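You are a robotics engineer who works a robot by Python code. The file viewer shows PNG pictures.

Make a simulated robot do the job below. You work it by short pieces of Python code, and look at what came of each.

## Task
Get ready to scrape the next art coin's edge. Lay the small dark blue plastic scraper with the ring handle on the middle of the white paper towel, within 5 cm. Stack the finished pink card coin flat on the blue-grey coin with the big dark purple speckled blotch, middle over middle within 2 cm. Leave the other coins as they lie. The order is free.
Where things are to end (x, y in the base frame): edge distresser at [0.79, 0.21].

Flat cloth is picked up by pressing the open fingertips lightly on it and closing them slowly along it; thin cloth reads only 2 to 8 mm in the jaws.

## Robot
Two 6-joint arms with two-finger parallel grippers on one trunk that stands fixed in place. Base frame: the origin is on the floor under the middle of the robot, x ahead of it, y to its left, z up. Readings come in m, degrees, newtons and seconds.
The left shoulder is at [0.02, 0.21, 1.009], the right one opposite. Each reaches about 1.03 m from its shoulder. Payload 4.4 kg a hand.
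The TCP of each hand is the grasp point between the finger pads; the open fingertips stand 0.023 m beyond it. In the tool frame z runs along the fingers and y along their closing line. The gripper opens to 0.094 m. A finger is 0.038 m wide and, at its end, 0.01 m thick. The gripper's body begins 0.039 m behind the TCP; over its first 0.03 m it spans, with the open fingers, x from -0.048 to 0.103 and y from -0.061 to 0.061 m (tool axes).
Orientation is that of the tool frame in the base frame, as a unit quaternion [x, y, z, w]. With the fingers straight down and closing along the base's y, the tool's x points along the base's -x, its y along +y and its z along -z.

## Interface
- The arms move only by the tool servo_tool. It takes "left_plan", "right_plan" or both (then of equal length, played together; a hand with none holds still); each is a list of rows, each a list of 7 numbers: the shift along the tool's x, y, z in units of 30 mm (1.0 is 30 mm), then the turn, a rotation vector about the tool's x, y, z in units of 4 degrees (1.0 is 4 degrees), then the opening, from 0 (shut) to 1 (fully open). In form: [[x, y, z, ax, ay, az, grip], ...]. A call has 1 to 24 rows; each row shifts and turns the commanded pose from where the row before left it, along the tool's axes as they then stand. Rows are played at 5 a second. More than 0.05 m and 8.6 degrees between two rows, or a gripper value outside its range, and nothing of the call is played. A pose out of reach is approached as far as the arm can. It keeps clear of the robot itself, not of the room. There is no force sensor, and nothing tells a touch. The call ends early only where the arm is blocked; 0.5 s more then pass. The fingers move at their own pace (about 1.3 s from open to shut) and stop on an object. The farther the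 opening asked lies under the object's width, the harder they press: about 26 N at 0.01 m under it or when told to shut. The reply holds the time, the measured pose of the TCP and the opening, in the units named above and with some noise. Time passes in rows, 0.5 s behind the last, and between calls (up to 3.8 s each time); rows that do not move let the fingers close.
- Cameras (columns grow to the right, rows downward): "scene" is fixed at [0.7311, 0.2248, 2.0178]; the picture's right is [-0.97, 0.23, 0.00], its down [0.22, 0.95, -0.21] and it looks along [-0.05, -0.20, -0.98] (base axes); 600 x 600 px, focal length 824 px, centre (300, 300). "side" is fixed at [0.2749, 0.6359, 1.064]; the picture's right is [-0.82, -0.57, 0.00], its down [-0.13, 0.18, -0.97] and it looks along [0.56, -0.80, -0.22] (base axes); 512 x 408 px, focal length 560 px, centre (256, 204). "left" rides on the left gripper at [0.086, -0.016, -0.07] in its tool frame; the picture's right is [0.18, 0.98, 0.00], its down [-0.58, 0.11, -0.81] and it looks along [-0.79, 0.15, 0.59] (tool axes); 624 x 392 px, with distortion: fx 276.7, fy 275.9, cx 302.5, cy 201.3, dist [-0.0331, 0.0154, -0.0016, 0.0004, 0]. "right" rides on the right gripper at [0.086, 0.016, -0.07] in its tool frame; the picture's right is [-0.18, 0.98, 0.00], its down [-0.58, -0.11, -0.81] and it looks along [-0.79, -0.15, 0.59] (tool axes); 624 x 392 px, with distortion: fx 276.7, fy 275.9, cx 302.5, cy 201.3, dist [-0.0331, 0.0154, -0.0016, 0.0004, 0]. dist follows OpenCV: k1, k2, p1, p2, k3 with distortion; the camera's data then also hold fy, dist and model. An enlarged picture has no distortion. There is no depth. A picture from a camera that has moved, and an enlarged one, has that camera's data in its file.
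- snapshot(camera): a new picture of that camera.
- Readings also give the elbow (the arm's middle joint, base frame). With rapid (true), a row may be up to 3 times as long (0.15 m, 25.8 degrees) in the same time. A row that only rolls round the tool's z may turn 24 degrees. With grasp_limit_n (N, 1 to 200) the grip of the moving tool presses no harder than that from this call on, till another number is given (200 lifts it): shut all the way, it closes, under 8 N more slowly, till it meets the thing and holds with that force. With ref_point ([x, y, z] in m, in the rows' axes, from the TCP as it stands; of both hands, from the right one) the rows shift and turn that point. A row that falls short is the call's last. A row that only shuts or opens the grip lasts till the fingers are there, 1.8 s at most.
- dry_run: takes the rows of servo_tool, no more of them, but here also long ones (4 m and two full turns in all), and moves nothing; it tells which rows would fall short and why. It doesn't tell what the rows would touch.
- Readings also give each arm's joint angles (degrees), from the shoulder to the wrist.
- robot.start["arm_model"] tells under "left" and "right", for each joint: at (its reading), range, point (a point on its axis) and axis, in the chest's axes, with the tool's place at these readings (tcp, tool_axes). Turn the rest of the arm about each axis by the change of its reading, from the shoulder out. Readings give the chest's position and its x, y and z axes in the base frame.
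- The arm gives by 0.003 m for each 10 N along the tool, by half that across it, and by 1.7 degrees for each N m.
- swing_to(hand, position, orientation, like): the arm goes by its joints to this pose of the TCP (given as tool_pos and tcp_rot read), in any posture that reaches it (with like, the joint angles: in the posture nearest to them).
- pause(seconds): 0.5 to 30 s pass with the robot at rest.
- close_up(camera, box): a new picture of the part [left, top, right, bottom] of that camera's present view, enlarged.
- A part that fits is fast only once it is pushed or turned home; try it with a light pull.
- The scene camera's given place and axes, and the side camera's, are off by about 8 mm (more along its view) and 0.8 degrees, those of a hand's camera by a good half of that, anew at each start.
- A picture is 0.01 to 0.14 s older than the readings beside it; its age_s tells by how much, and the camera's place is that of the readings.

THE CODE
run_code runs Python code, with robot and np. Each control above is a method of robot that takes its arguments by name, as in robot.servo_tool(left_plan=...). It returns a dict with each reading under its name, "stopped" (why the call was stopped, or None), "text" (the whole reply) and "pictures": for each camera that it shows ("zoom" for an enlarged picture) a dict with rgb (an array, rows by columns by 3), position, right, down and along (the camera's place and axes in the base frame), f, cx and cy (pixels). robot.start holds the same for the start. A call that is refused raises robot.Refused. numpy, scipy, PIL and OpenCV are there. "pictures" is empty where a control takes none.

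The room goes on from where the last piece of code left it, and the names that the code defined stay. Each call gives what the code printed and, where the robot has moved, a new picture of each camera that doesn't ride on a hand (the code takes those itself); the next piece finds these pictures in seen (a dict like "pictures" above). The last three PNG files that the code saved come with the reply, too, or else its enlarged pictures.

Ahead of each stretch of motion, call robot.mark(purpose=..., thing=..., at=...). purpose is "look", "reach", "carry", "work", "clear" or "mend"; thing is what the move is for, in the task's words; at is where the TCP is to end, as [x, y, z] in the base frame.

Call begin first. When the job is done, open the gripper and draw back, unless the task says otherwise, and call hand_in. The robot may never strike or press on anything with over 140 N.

Request:
begin()

```text
The code runs in /workdir/runs/start0.
time_s: 0.0
left_tool_pos: [0.5987, 0.1958, 0.946]
left_tcp_rot: [0.0, 1.0, 0.0, 0.0]
left_opening: 0.094
left_joint angles: [-11.3, 34.9, 0.0, 109.6, -29.3, 43.4, 34.1]
left_elbow: [0.3168, 0.2797, 1.37]
right_tool_pos: [0.5871, -0.3125, 1.0147]
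right_tcp_rot: [0.0, 1.0, 0.001, 0.0]
right_opening: 0.0941
right_joint angles: [-3.1, 25.9, 0.0, 106.2, -25.8, 51.9, 19.9]
right_elbow: [0.262, -0.335, 1.3924]
chest position: [-0.0005, -0.0, 1.0095]
chest axes: [[1.0, 0.0, 0.0], [0.0, 1.0, 0.0], [0.0, 0.0, 1.0]]
at 0 s; pictures: scene, side
```

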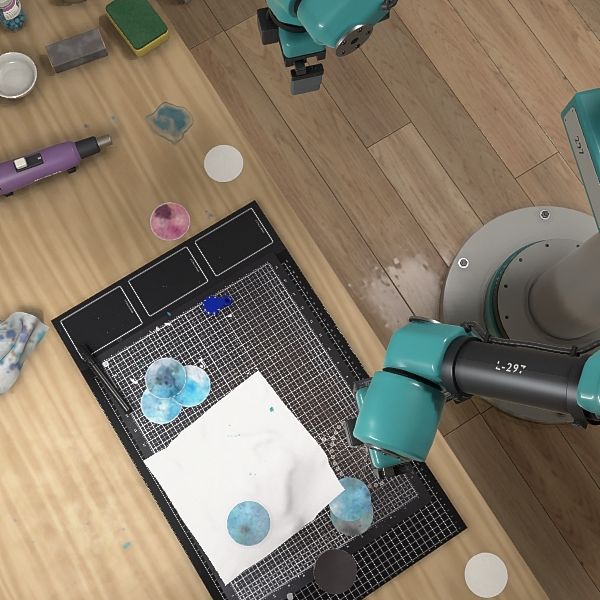

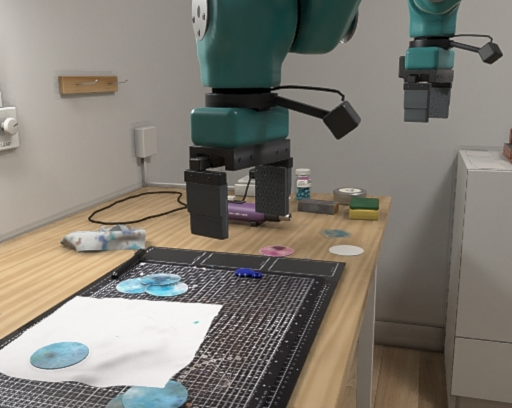

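```python
import cv2, json
from PIL import Image
print(robot.start.keys())
print(robot.start['text'])
for k,v in robot.start['pictures'].items():
    print(k,{a:b for a,b in v.items() if a!='rgb'})
print(robot.start['arm_model'])
z1=robot.close_up(camera='scene',box=[130,340,230,440])
z2=robot.close_up(camera='scene',box=[166,255,266,355])
z3=robot.close_up(camera='scene',box=[120,170,220,270])
for i,z in enumerate([z1,z2,z3]):
    p=z['pictures']['zoom']; print({a:b for a,b in p.items() if a!='rgb'},p['rgb'].shape)
    Image.fromarray(p['rgb']).save(f'z{i}.png')
```

```text
dict_keys(['stopped', 'text', 'time_s', 'left_tool_pos', 'left_tcp_rot', 'left_opening', 'left_joint angles', 'left_elbow', 'right_tool_pos', 'right_tcp_rot', 'right_opening', 'right_joint angles', 'right_elbow', 'chest position', 'chest axes', 'pictures', 'arm_model'])
time_s: 0.0
left_tool_pos: [0.5987, 0.1958, 0.946]
left_tcp_rot: [0.0, 1.0, 0.0, 0.0]
left_opening: 0.094
left_joint angles: [-11.3, 34.9, 0.0, 109.6, -29.3, 43.4, 34.1]
left_elbow: [0.3168, 0.2797, 1.37]
right_tool_pos: [0.5871, -0.3125, 1.0147]
right_tcp_rot: [0.0, 1.0, 0.001, 0.0]
right_opening: 0.0941
right_joint angles: [-3.1, 25.9, 0.0, 106.2, -25.8, 51.9, 19.9]
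right_elbow: [0.262, -0.335, 1.3924]
chest position: [-0.0005, -0.0, 1.0095]
chest axes: [[1.0, 0.0, 0.0], [0.0, 1.0, 0.0], [0.0, 0.0, 1.0]]
scene {'position': array([0.7311, 0.2248, 2.0178]), 'right': array([-0.9739,  0.227 ,  0.    ]), 'down': array([ 0.2221,  0.9526, -0.208 ]), 'along': array([-0.0472, -0.2026, -0.9781]), 'f': 824.2, 'cx': 300.0, 'cy': 300.0, 'age_s': 0.046}
right {'position': array([ 0.4994, -0.2972,  1.0865]), 'right': array([ 0.1843,  0.9829, -0.001 ]), 'down': array([ 0.58  , -0.1079,  0.8074]), 'along': array([ 0.7935, -0.1494, -0.59  ]), 'f': 276.7, 'cx': 302.5, 'cy': 201.3, 'fy': 275.9, 'dist': array([-0.0331,  0.0154, -0.0016,  0.0004,  0.    ]), 'model': 'radial', 'age_s': 0.05}
left {'position': array([0.5122, 0.1797, 1.016 ]), 'right': array([-1.848e-01,  9.827e-01, -2.000e-04]), 'down': array([0.5818, 0.1095, 0.8059]), 'along': array([ 0.7921,  0.1489, -0.592 ]), 'f': 276.7, 'cx': 302.5, 'cy': 201.3, 'fy': 275.9, 'dist': array([-0.0331,  0.0154, -0.0016,  0.0004,  0.    ]), 'model': 'radial', 'age_s': 0.019}
side {'position': array([0.2749, 0.6359, 1.064 ]), 'right': array([-0.8213, -0.5705,  0.    ]), 'down': array([-0.1278,  0.1841, -0.9746]), 'along': array([ 0.556 , -0.8004, -0.2241]), 'f': 560.5, 'cx': 256.0, 'cy': 204.0, 'age_s': 0.044}
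{'left': {'at': [-11.27, 34.93, 0.0, 109.65, -29.29, 43.38, 34.15], 'range': [[-129.0, 129.0], [-84.0, 118.0], [0.0, 0.0], [2.0, 147.0], [-164.0, 164.0], [-115.0, 115.0], [-172.0, 172.0]], 'point': [[0.02, 0.1484, -0.1677], [0.02, 0.2096, 0.0], [0.0988, 0.2343, 0.1134], [0.3156, 0.2777, 0.3582], [0.4157, 0.2339, 0.2967], [0.5985, 0.1952, 0.1136], [0.5985, 0.1952, 0.0436]], 'axis': [[0.0, 0.3429, 0.9394], [0.1955, 0.9212, -0.3363], [0.0, 0.0, 0.0], [0.1955, 0.9212, -0.3363], [-0.5684, 0.3859, 0.7267], [0.5615, 0.8275, -0.0003], [0.0001, 0.0003, 1.0]], 'slides': [False, False, False, False, False, False, False], 'tcp': [0.5985, 0.1952, -0.0634], 'tool_axes': [[-1.0, 0.0001, 0.0001], [0.0001, 1.0, -0.0003], [-0.0001, -0.0003, -1.0]]}, 'right': {'at': [-3.07, 25.91, 0.0, 106.24, -25.78, 51.91, 19.86], 'range': [[-129.0, 129.0], [-84.0, 118.0], [0.0, 0.0], [2.0, 147.0], [-164.0, 164.0], [-115.0, 115.0], [-172.0, 172.0]], 'point': [[0.02, -0.1484, -0.1677], [0.02, -0.2096, 0.0], [0.0812, -0.2498, 0.1196], [0.2609, -0.3356, 0.3827], [0.3761, -0.3129, 0.3386], [0.5866, -0.312, 0.1833], [0.5866, -0.312, 0.1133]], 'axis': [[0.0, 0.3429, -0.9394], [-0.0535, 0.938, 0.3424], [0.0, 0.0, 0.0], [-0.0535, 0.938, 0.3424], [0.7403, 0.2674, -0.6168], [-0.3396, 0.9406, 0.0], [0.0001, 0.0001, -1.0]], 'slides': [False, False, False, False, False, False, False], 'tcp': [0.5866, -0.312, 0.0063], 'tool_axes': [[-1.0, 0.0001, -0.0001], [0.0001, 1.0, 0.0001], [0.0001, 0.0001, -1.0]]}}
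{'position': array([0.7311, 0.2248, 2.0178]), 'right': array([-0.9739,  0.227 ,  0.    ]), 'down': array([ 0.2221,  0.9526, -0.208 ]), 'along': array([-0.0472, -0.2026, -0.9781]), 'f': 4945.5, 'cx': 1020.0, 'cy': -240.0, 'age_s': 0.046} (600, 600, 3)
{'position': array([0.7311, 0.2248, 2.0178]), 'right': array([-0.9739,  0.227 ,  0.    ]), 'down': array([ 0.2221,  0.9526, -0.208 ]), 'along': array([-0.0472, -0.2026, -0.9781]), 'f': 4945.5, 'cx': 804.0, 'cy': 270.0, 'age_s': 0.046} (600, 600, 3)
{'position': array([0.7311, 0.2248, 2.0178]), 'right': array([-0.9739,  0.227 ,  0.    ]), 'down': array([ 0.2221,  0.9526, -0.208 ]), 'along': array([-0.0472, -0.2026, -0.9781]), 'f': 4945.5, 'cx': 1080.0, 'cy': 780.0, 'age_s': 0.046} (600, 600, 3)
at 0 s; pictures: z0.png, z1.png, z2.png
```

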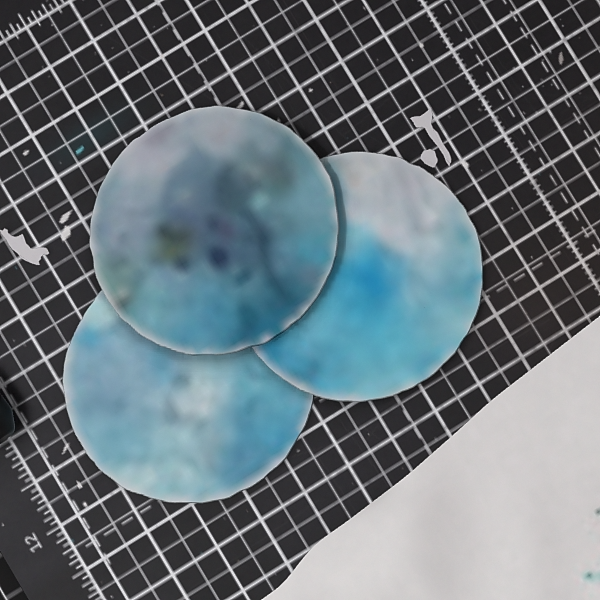

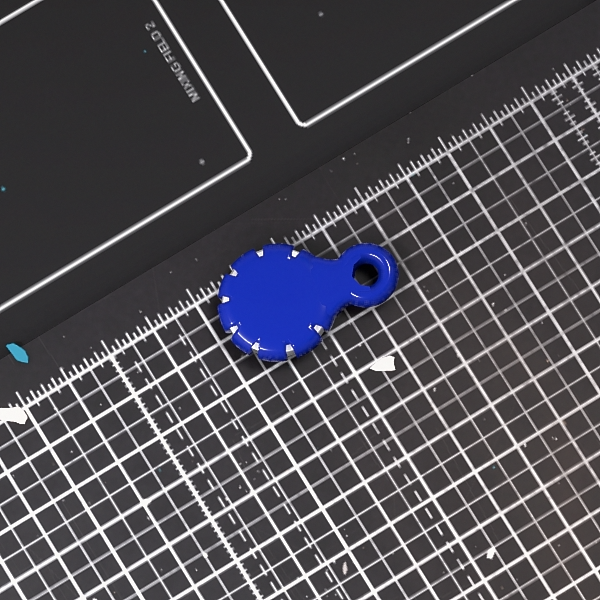

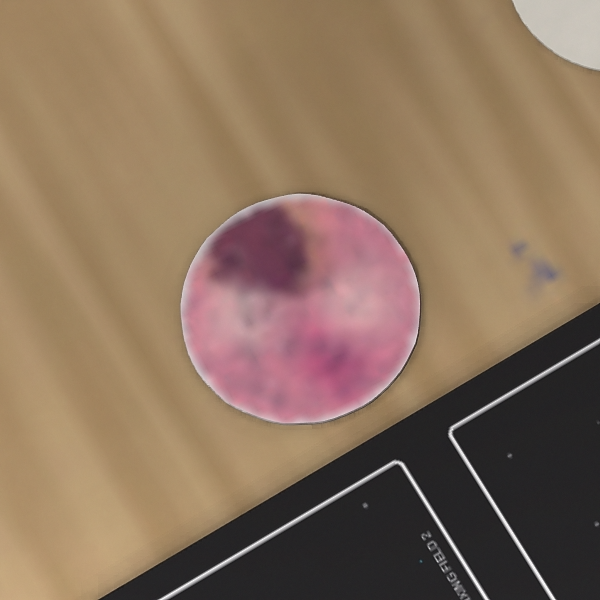

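```python
za=robot.close_up(camera='scene',box=[200,450,400,600])
zb=robot.close_up(camera='side',box=[215,225,315,305])
zc=robot.close_up(camera='side',box=[105,245,205,325])
for i,z in enumerate([za,zb,zc]):
    p=z['pictures']['zoom']; print({a:b for a,b in p.items() if a!='rgb'},p['rgb'].shape)
    Image.fromarray(p['rgb']).save(f'za{i}.png')
```

```text
{'position': array([0.7311, 0.2248, 2.0178]), 'right': array([-0.9739,  0.227 ,  0.    ]), 'down': array([ 0.2221,  0.9526, -0.208 ]), 'along': array([-0.0472, -0.2026, -0.9781]), 'f': 2472.7, 'cx': 300.0, 'cy': -300.0, 'age_s': 0.046} (600, 600, 3)
{'position': array([0.2749, 0.6359, 1.064 ]), 'right': array([-0.8213, -0.5705,  0.    ]), 'down': array([-0.1278,  0.1841, -0.9746]), 'along': array([ 0.556 , -0.8004, -0.2241]), 'f': 2858.5, 'cx': 210.1, 'cy': -107.1, 'age_s': 0.044} (408, 512, 3)
{'position': array([0.2749, 0.6359, 1.064 ]), 'right': array([-0.8213, -0.5705,  0.    ]), 'down': array([-0.1278,  0.1841, -0.9746]), 'along': array([ 0.556 , -0.8004, -0.2241]), 'f': 2858.5, 'cx': 771.1, 'cy': -209.1, 'age_s': 0.044} (408, 512, 3)
at 0 s; pictures: za0.png, za1.png, za2.png
```

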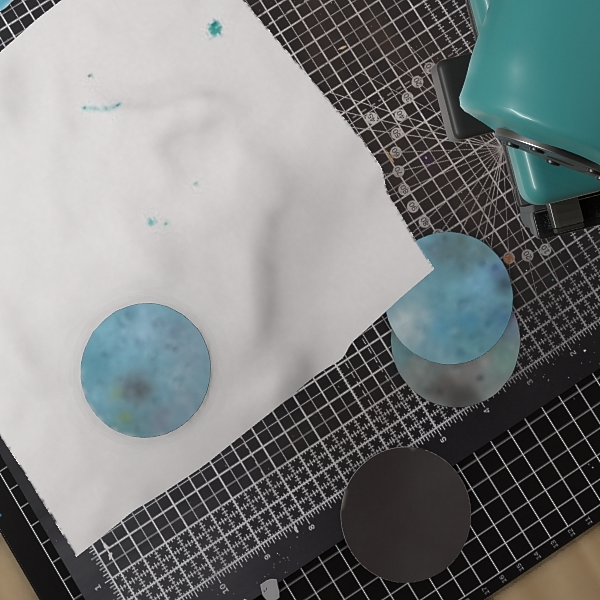

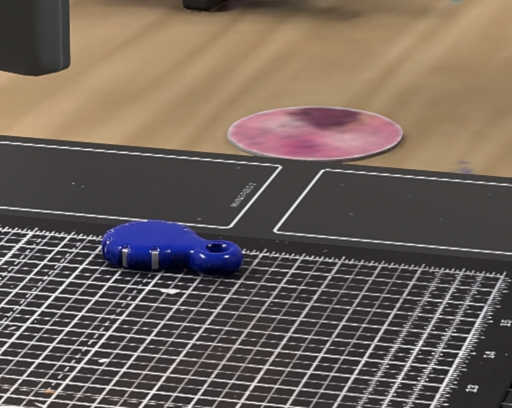

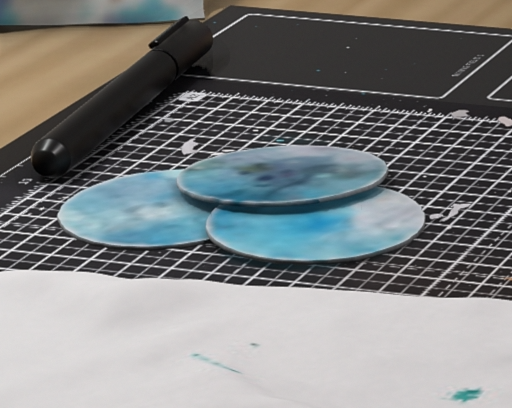

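```python
sl=robot.snapshot(camera='left'); sr=robot.snapshot(camera='right')
L0=sl['pictures']['left']; R0=sr['pictures']['right']
Image.fromarray(L0['rgb']).resize((1248,784),Image.LANCZOS).save('l0.png')
Image.fromarray(R0['rgb']).resize((1248,784),Image.LANCZOS).save('r0.png')
print({a:b for a,b in L0.items() if a!='rgb'})
```

```text
{'position': array([0.5122, 0.1797, 1.016 ]), 'right': array([-1.848e-01,  9.827e-01, -2.000e-04]), 'down': array([0.5818, 0.1095, 0.8059]), 'along': array([ 0.7921,  0.1489, -0.592 ]), 'f': 276.7, 'cx': 302.5, 'cy': 201.3, 'fy': 275.9, 'dist': array([-0.0331,  0.0154, -0.0016,  0.0004,  0.    ]), 'model': 'radial', 'age_s': 0.019}
at 0 s; pictures: l0.png, r0.png
```

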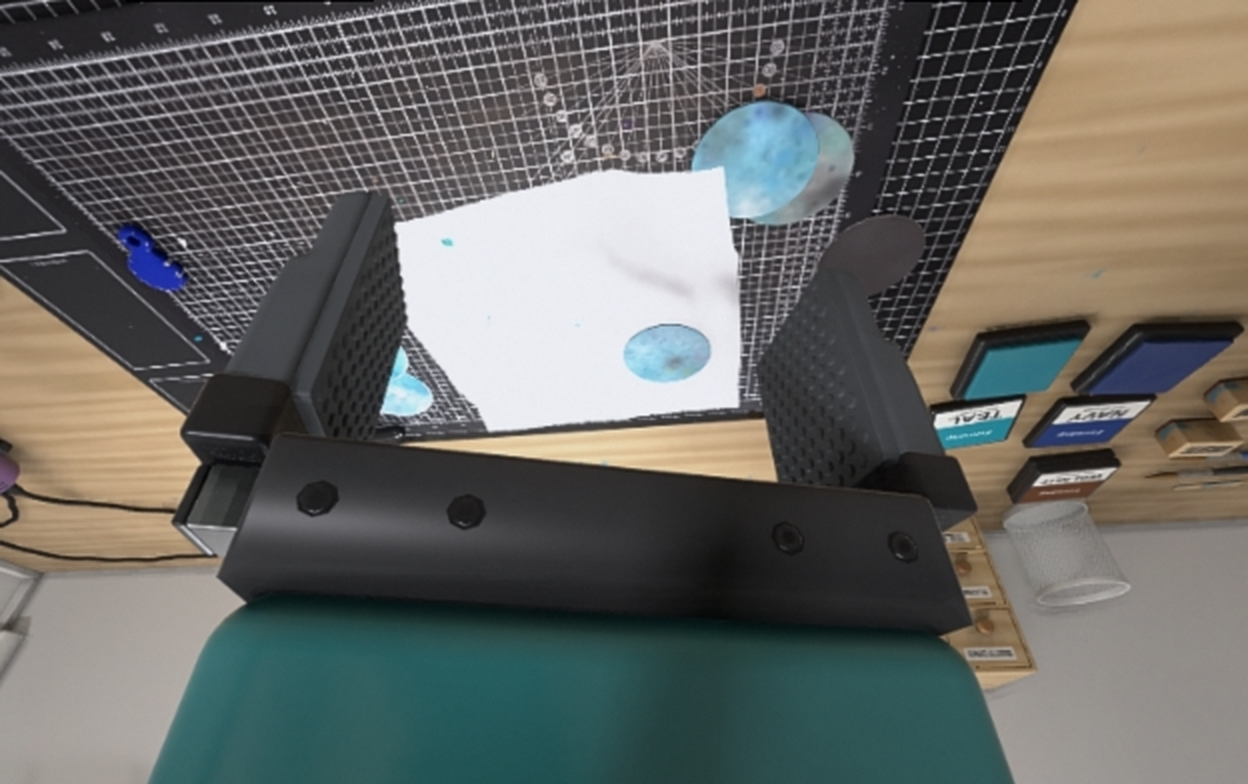

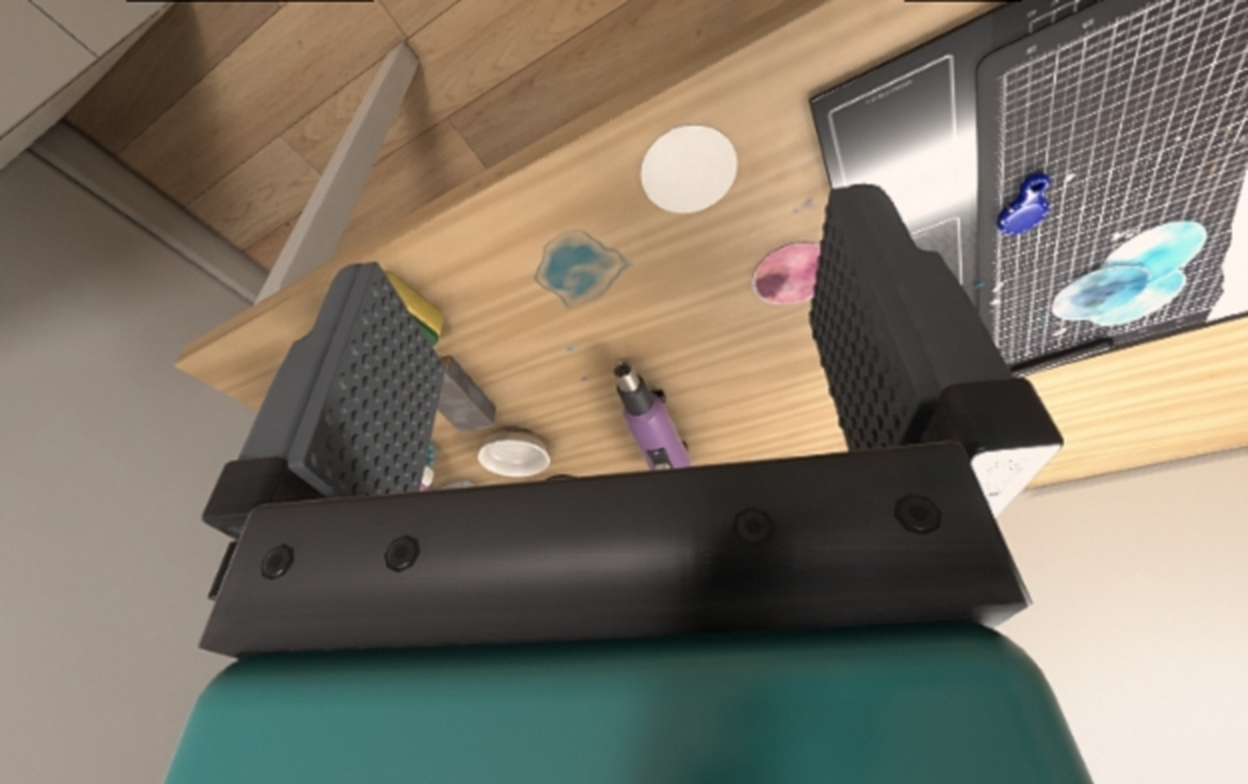

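```python
from scipy.spatial.transform import Rotation as Rot
from scipy.optimize import least_squares
S0=robot.start['pictures']['scene']; D0=robot.start['pictures']['side']
def ray(p,u,v):
    if 'dist' in p and p['dist'] is not None:
        K=np.array([[p['f'],0,p['cx']],[0,p.get('fy',p['f']),p['cy']],[0,0,1.]])
        x,y=cv2.undistortPoints(np.array([[[u,v]]],float),K,np.array(p['dist'],float))[0,0]
    else:
        x=(u-p['cx'])/p['f']; y=(v-p['cy'])/p.get('fy',p['f'])
    d=np.array(p['along'])+x*np.array(p['right'])+y*np.array(p['down'])
    return np.array(p['position']),d/np.linalg.norm(d)
def proj(p,X):
    d=np.atleast_2d(X)-p['position']
    c=np.c_[d@p['right'],d@p['down'],d@p['along']]
    K=np.array([[p['f'],0,p['cx']],[0,p.get('fy',p['f']),p['cy']],[0,0,1.]])
    uv=cv2.projectPoints(c,np.zeros(3),np.zeros(3),K,np.array(p.get('dist',np.zeros(5)),float))[0][:,0]
    return uv if np.ndim(X)>1 else uv[0]
def onz(p,u,v,z):
    o,d=ray(p,u,v); return o+d*(z-o[2])/d[2]
def tri(obs):
    A=np.zeros((3,3));b=np.zeros(3);rs=[ray(*o) for o in obs]
    for o,d in rs:
        M=np.eye(3)-np.outer(d,d);A+=M;b+=M@o
    X=np.linalg.solve(A,b)
    return X,[round(float(np.linalg.norm(np.cross(X-o,d))),4) for o,d in rs]
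Z=lambda z:z['pictures']['zoom']
np.set_printoptions(precision=4,suppress=True)
print('ring',tri([(Z(z2),368,272),(Z(zb),217,247),(R0,1038/2,184/2),(L0,135/2,238/2)]))
print('body',tri([(Z(z2),277,301),(Z(zb),148,236),(R0,1022/2,214/2),(L0,158/2,270/2)]))
print('pink',tri([(Z(z3),300,309),(Z(zb),315,132),(R0,793/2,273/2)]))
print('target',tri([(Z(z1),214,230),(Z(zc),282,174),(R0,1103/2,291/2)]))
print('white',tri([(S0,223.5,163),(D0,346,250),(R0,689/2,168/2)]))
print('towelcoin',tri([(Z(za),146,370),(D0,59,355),(L0,667/2,352/2)]))
print('matcorner',tri([(S0,255,201),(D0,346,263),(R0,810/2,99/2)]))
print('dot',tri([(Z(za),215,28),(Z(zc),467,396),(L0,447/2,242/2)]))
zr=robot.close_up(camera='right',box=[360,60,620,200]); Image.fromarray(Z(zr)['rgb']).save('zr.png')
zl=robot.close_up(camera='left',box=[30,80,130,180]); Image.fromarray(Z(zl)['rgb']).save('zl.png')
```

```text
ring (array([ 0.7649, -0.0584,  0.7517]), [0.0168, 0.009, 0.0103, 0.0057])
body (array([ 0.7905, -0.0572,  0.7499]), [0.016, 0.0088, 0.01, 0.0054])
pink (array([ 0.8293, -0.211 ,  0.7392]), [0.0158, 0.011, 0.0114])
target (array([0.8847, 0.0387, 0.7501]), [0.0151, 0.0082, 0.012])
white (array([ 0.7228, -0.2887,  0.739 ]), [0.0172, 0.011, 0.0124])
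towelcoin (array([0.8151, 0.2768, 0.7403]), [0.007, 0.0066, 0.0078])
matcorner (array([ 0.6863, -0.2127,  0.7433]), [0.0173, 0.011, 0.0109])
dot (array([0.7431, 0.1173, 0.7384]), [0.008, 0.0096, 0.0073])
at 0 s; pictures: zr.png, zl.png
```

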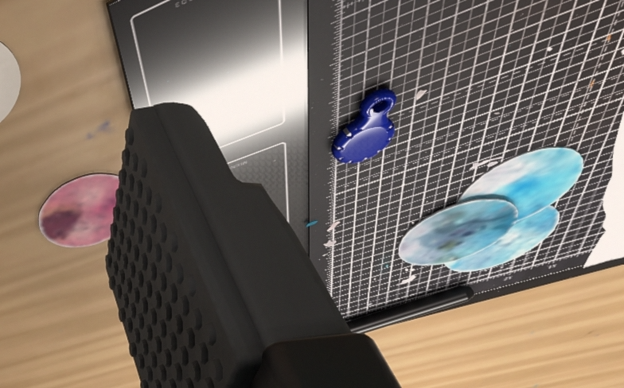

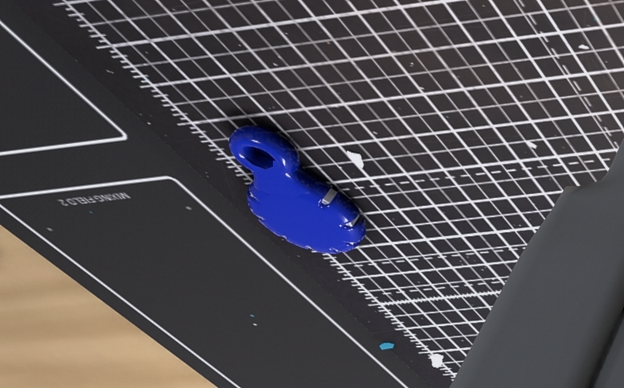

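```python
def zoom(cam,box): return Z(robot.close_up(camera=cam,box=[int(b) for b in box]))
def tiles(cam,x0,y0,x1,y1,w,h):
    out=[]
    for y in np.linspace(y0,y1-h,int(np.ceil((y1-y0)/(h*0.85)))):
        for x in np.linspace(x0,x1-w,int(np.ceil((x1-x0)/(w*0.85)))):
            out.append(zoom(cam,[x,y,x+w,y+h]))
    return out
T={}
T['scene']=tiles('scene',40,90,520,600,150,150)
T['side']=tiles('side',0,215,400,408,128,102)
T['left']=tiles('left',0,0,624,250,156,98)
T['right']=tiles('right',230,0,624,220,156,98)
print({k:len(v) for k,v in T.items()})
print({a:b for a,b in T['left'][0].items() if a!='rgb'})
def ortho(pics,z,xr=(0.5,1.08),yr=(-0.42,0.48),res=0.0005,corr=None):
    xs=np.arange(xr[1],xr[0],-res); ys=np.arange(yr[1],yr[0],-res)
    Xg,Yg=np.meshgrid(xs,ys,indexing='ij')
    P=np.stack([Xg,Yg,np.full_like(Xg,z)],-1)
    out=np.zeros(Xg.shape+(3,),np.uint8); best=np.zeros(Xg.shape)
    for p in pics:
        if corr: p=corr(p)
        d=P-p['position']; w=d@p['along']
        u=(d@p['right'])/w*p['f']+p['cx']; v=(d@p['down'])/w*p.get('fy',p['f'])+p['cy']
        H,W=p['rgb'].shape[:2]
        m=np.minimum(np.minimum(u,W-1-u),np.minimum(v,H-1-v))*(w>0)
        im=cv2.remap(p['rgb'],u.astype(np.float32),v.astype(np.float32),cv2.INTER_LINEAR)
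        s=m>best; out[s]=im[s]; best[s]=m[s]
    return out
O={k:ortho(v,0.745) for k,v in T.items()}
for k in ['scene','side']: Image.fromarray(O[k]).save(f'o_{k}.png')
Image.fromarray(np.vstack([O['left'],O['right']])).save('o_h.png')
```

```text
{'scene': 16, 'side': 12, 'left': 20, 'right': 9}
{'position': array([0.5122, 0.1797, 1.016 ]), 'right': array([-0.1848,  0.9827, -0.0002]), 'down': array([0.5818, 0.1095, 0.8059]), 'along': array([ 0.7921,  0.1489, -0.592 ]), 'f': 1076.2, 'cx': 1198.2, 'cy': 794.9, 'age_s': 0.019}
at 0 s; pictures: o_scene.png, o_side.png
```

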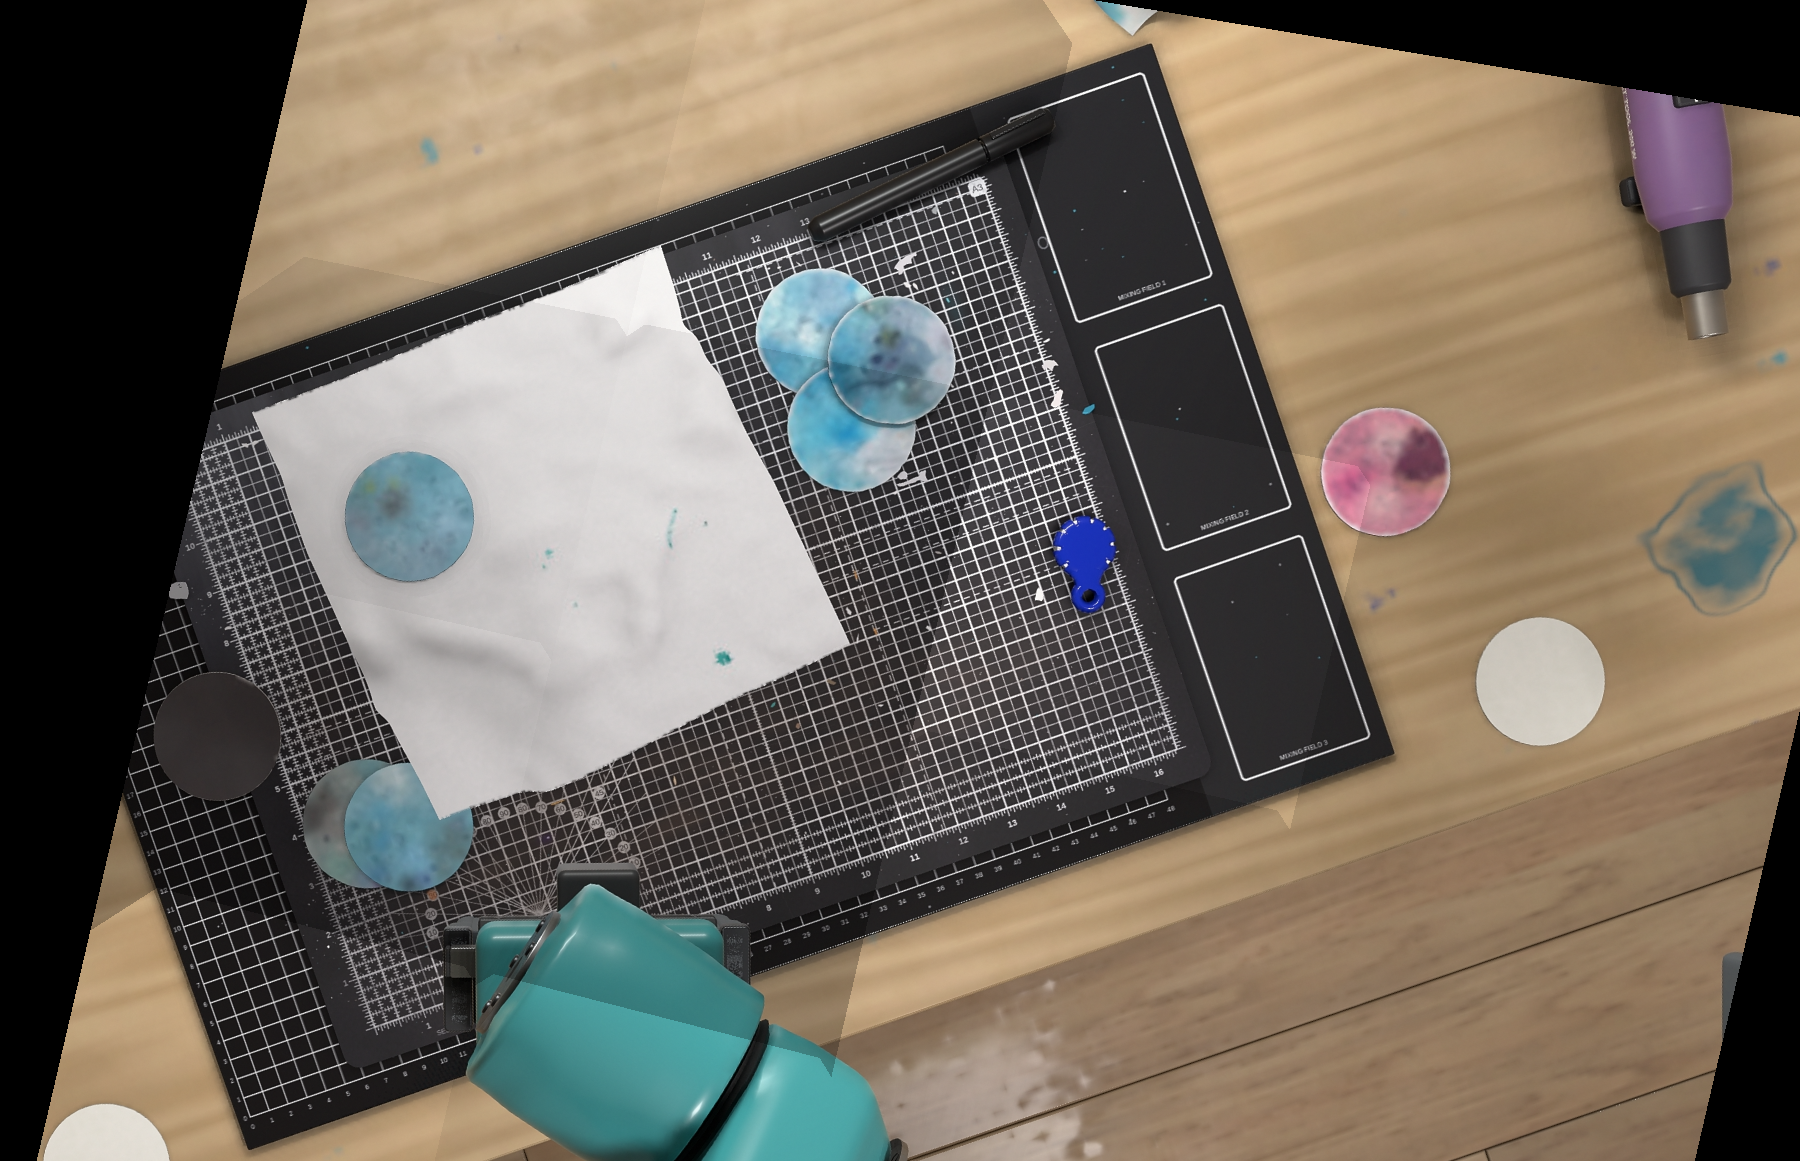

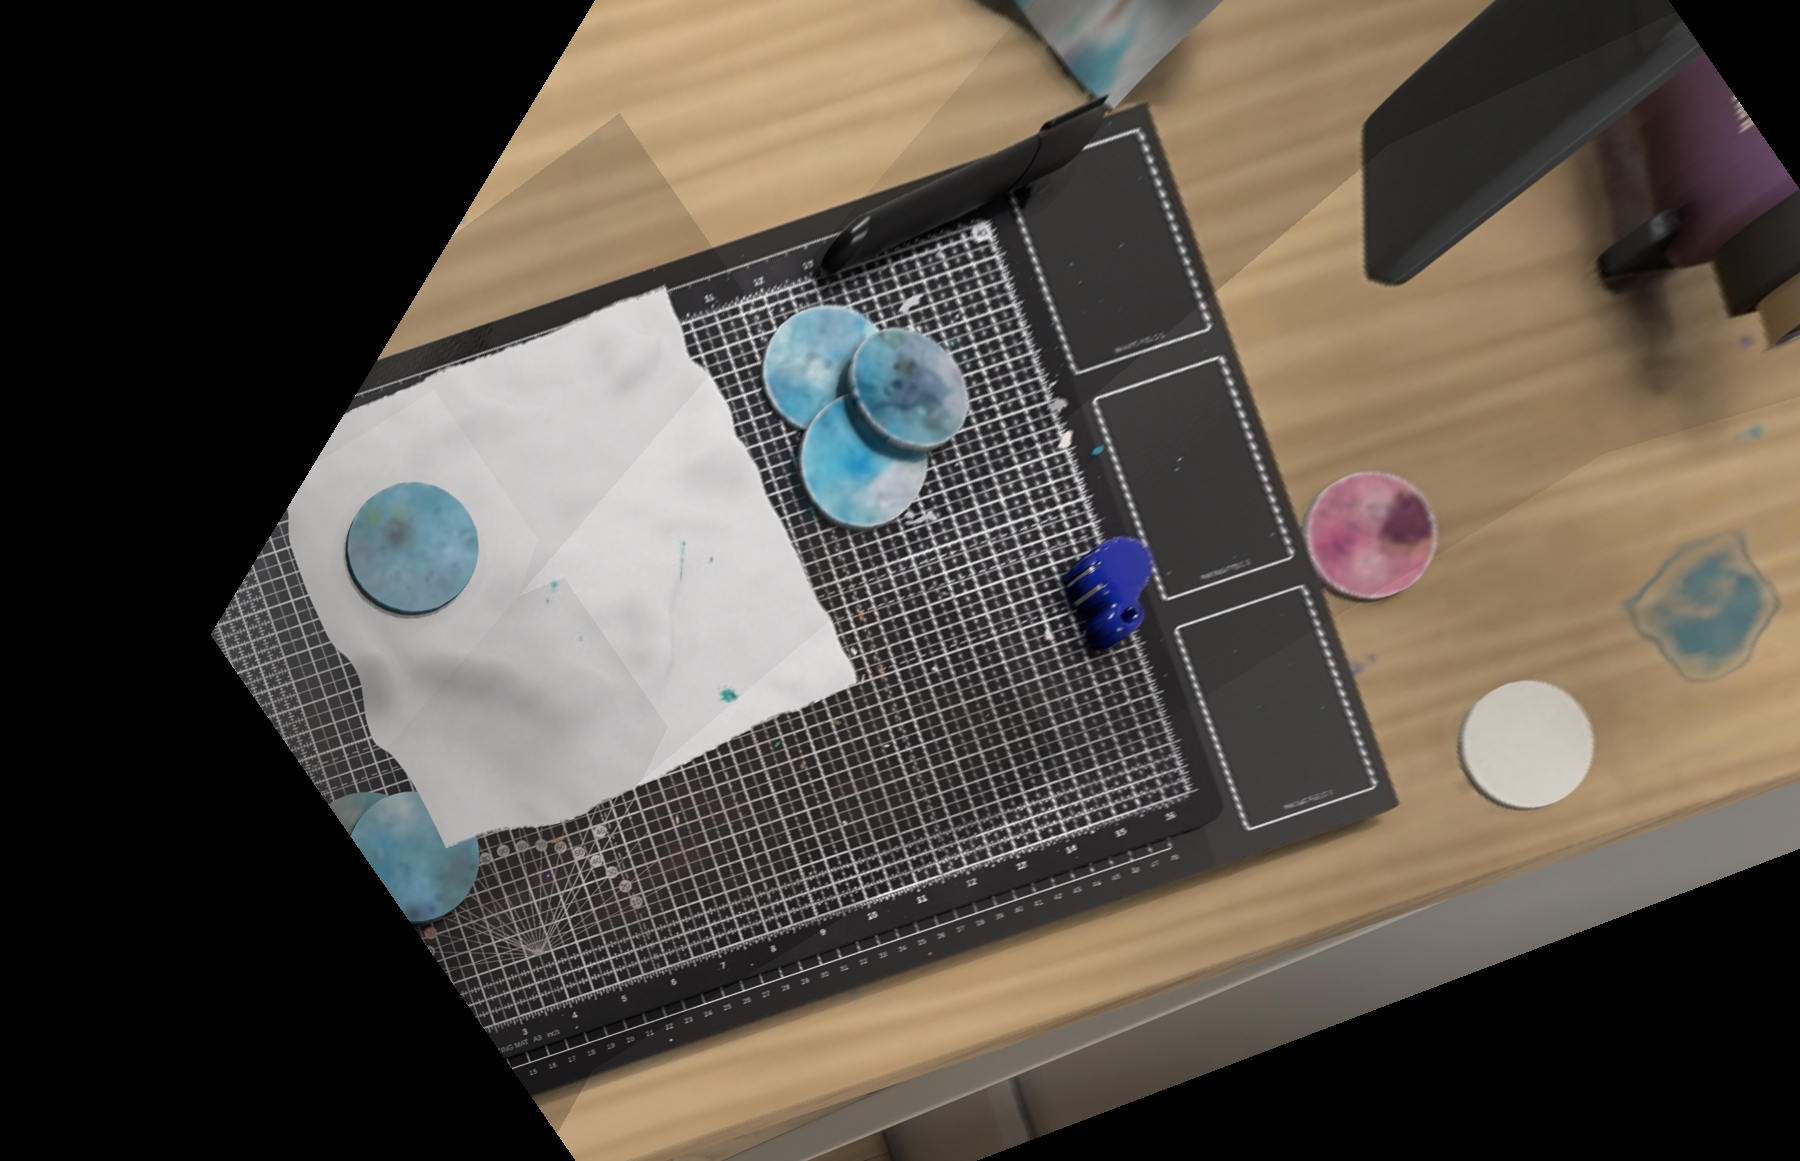

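```python
for k in ['left','right']: Image.fromarray(O[k]).save(f'o_{k}.png')
zf=zoom('side',[170,130,310,245]); Image.fromarray(zf['rgb']).resize((1024,816),Image.LANCZOS).save('zf.png')
```

```text
at 0 s; pictures: o_left.png, o_right.png, zf.png
```

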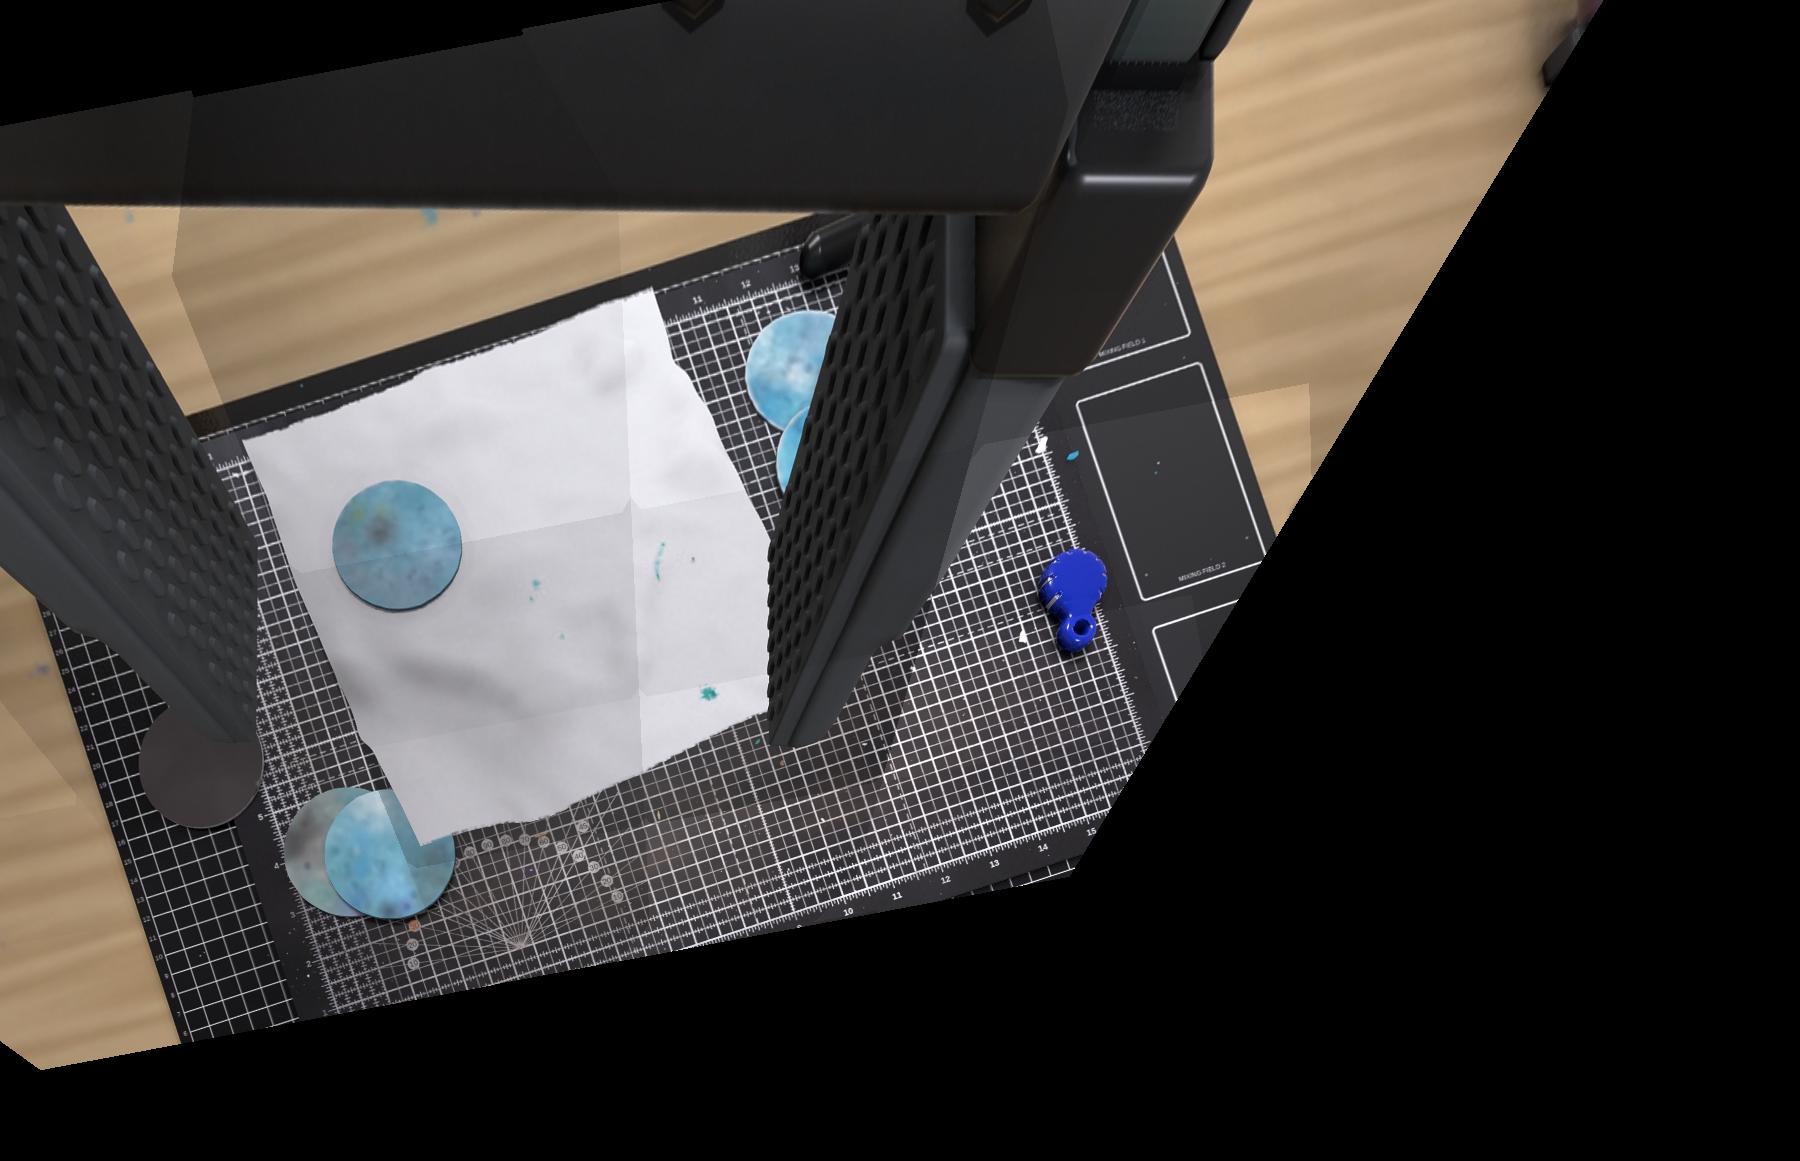

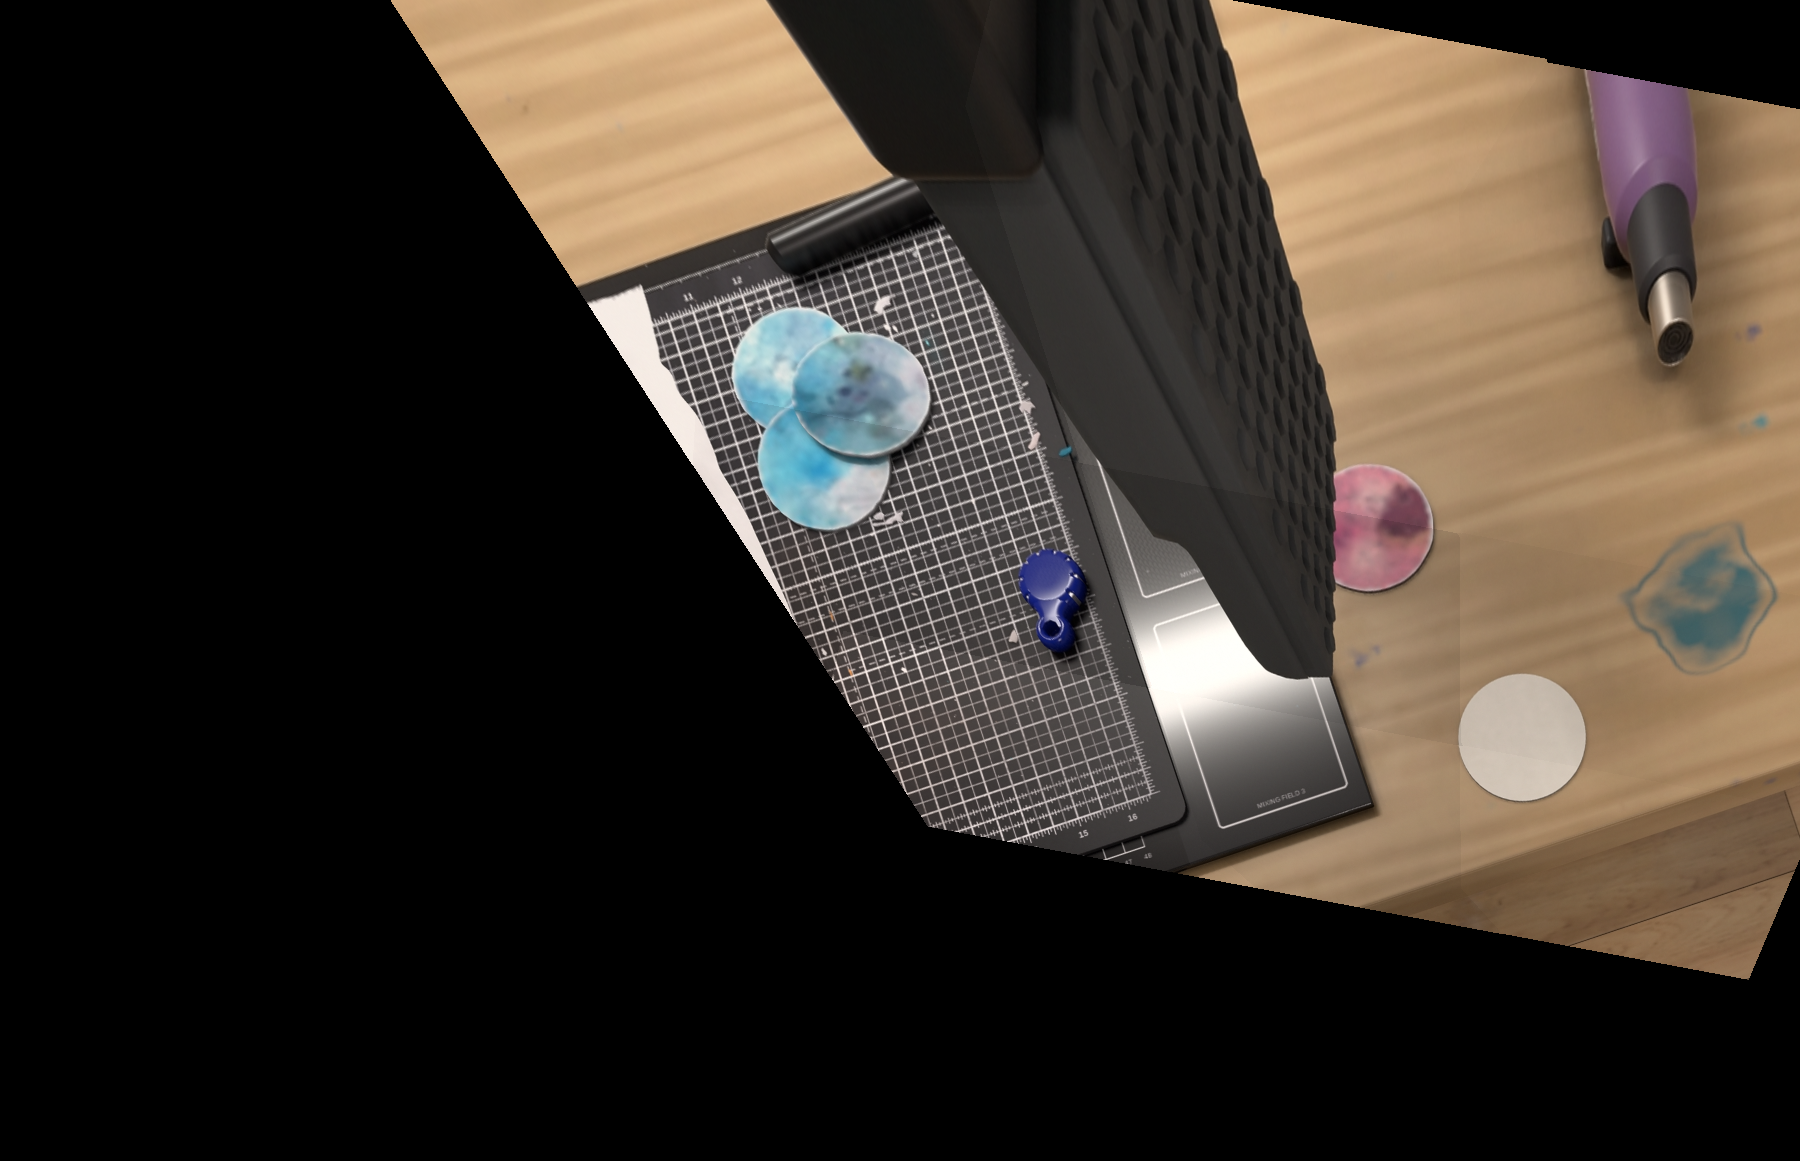

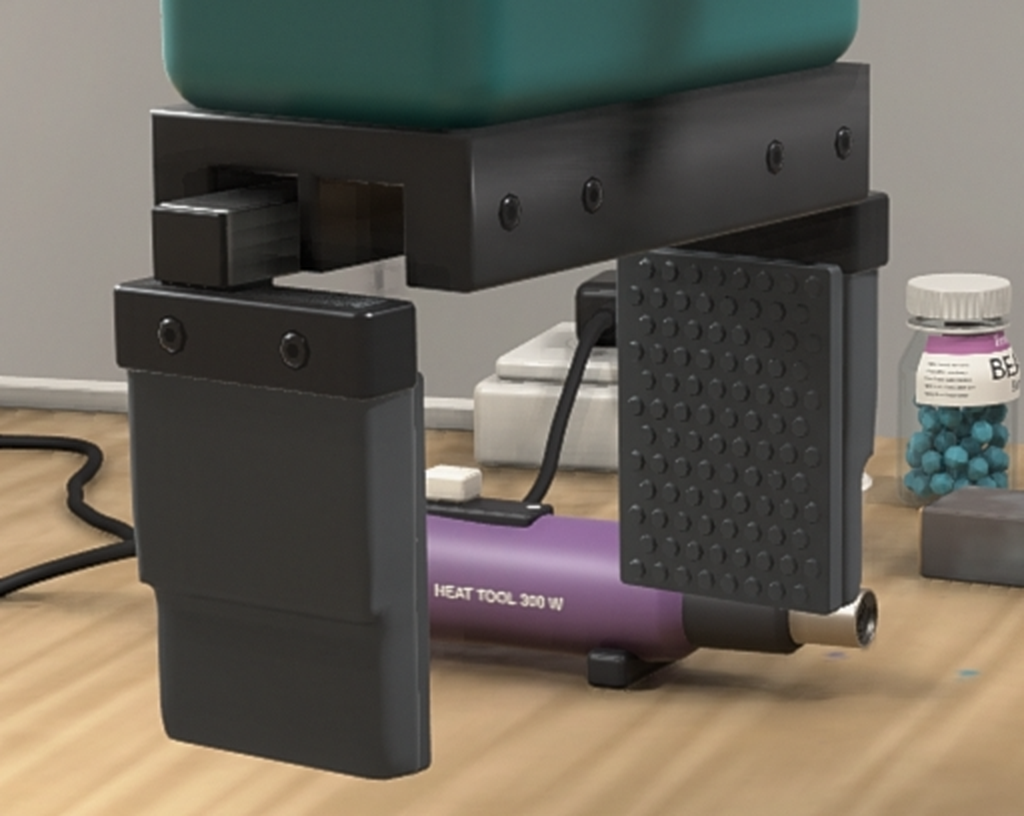

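```python
def toolpose(r,h):
    return np.array(r[h+'_tool_pos']),Rot.from_quat(r[h+'_tcp_rot']).as_matrix()
def show_pts(p,pts,name,scale=2):
    im=cv2.resize(p['rgb'],None,fx=scale,fy=scale,interpolation=cv2.INTER_CUBIC)
    im=(255*(im/255.)**0.6).astype(np.uint8)
    for q in np.atleast_2d(proj(p,np.array(pts))):
        if np.all(np.abs(q)<5000): cv2.circle(im,(int(round((q[0]+.5)*scale-.5)),int(round((q[1]+.5)*scale-.5))),3,(255,0,0),-1)
    if name: Image.fromarray(im).save(name)
    return im
corn=np.array([[sx*0.019,sy*0.047,0.023] for sx in(1,-1) for sy in (1,-1)])
FL=zoom('left',[80,60,520,336]); FR=zoom('right',[80,60,520,336])
for h,p in(('left',FL),('right',FR)):
    t,R=toolpose(robot.start,h); show_pts(p,t+corn@R.T,f'f_{h}.png',3)
t,R=toolpose(robot.start,'left'); show_pts(zf,t+corn@R.T,'f_side.png',2)
```

```text
at 0 s; pictures: f_left.png, f_right.png, f_side.png
```

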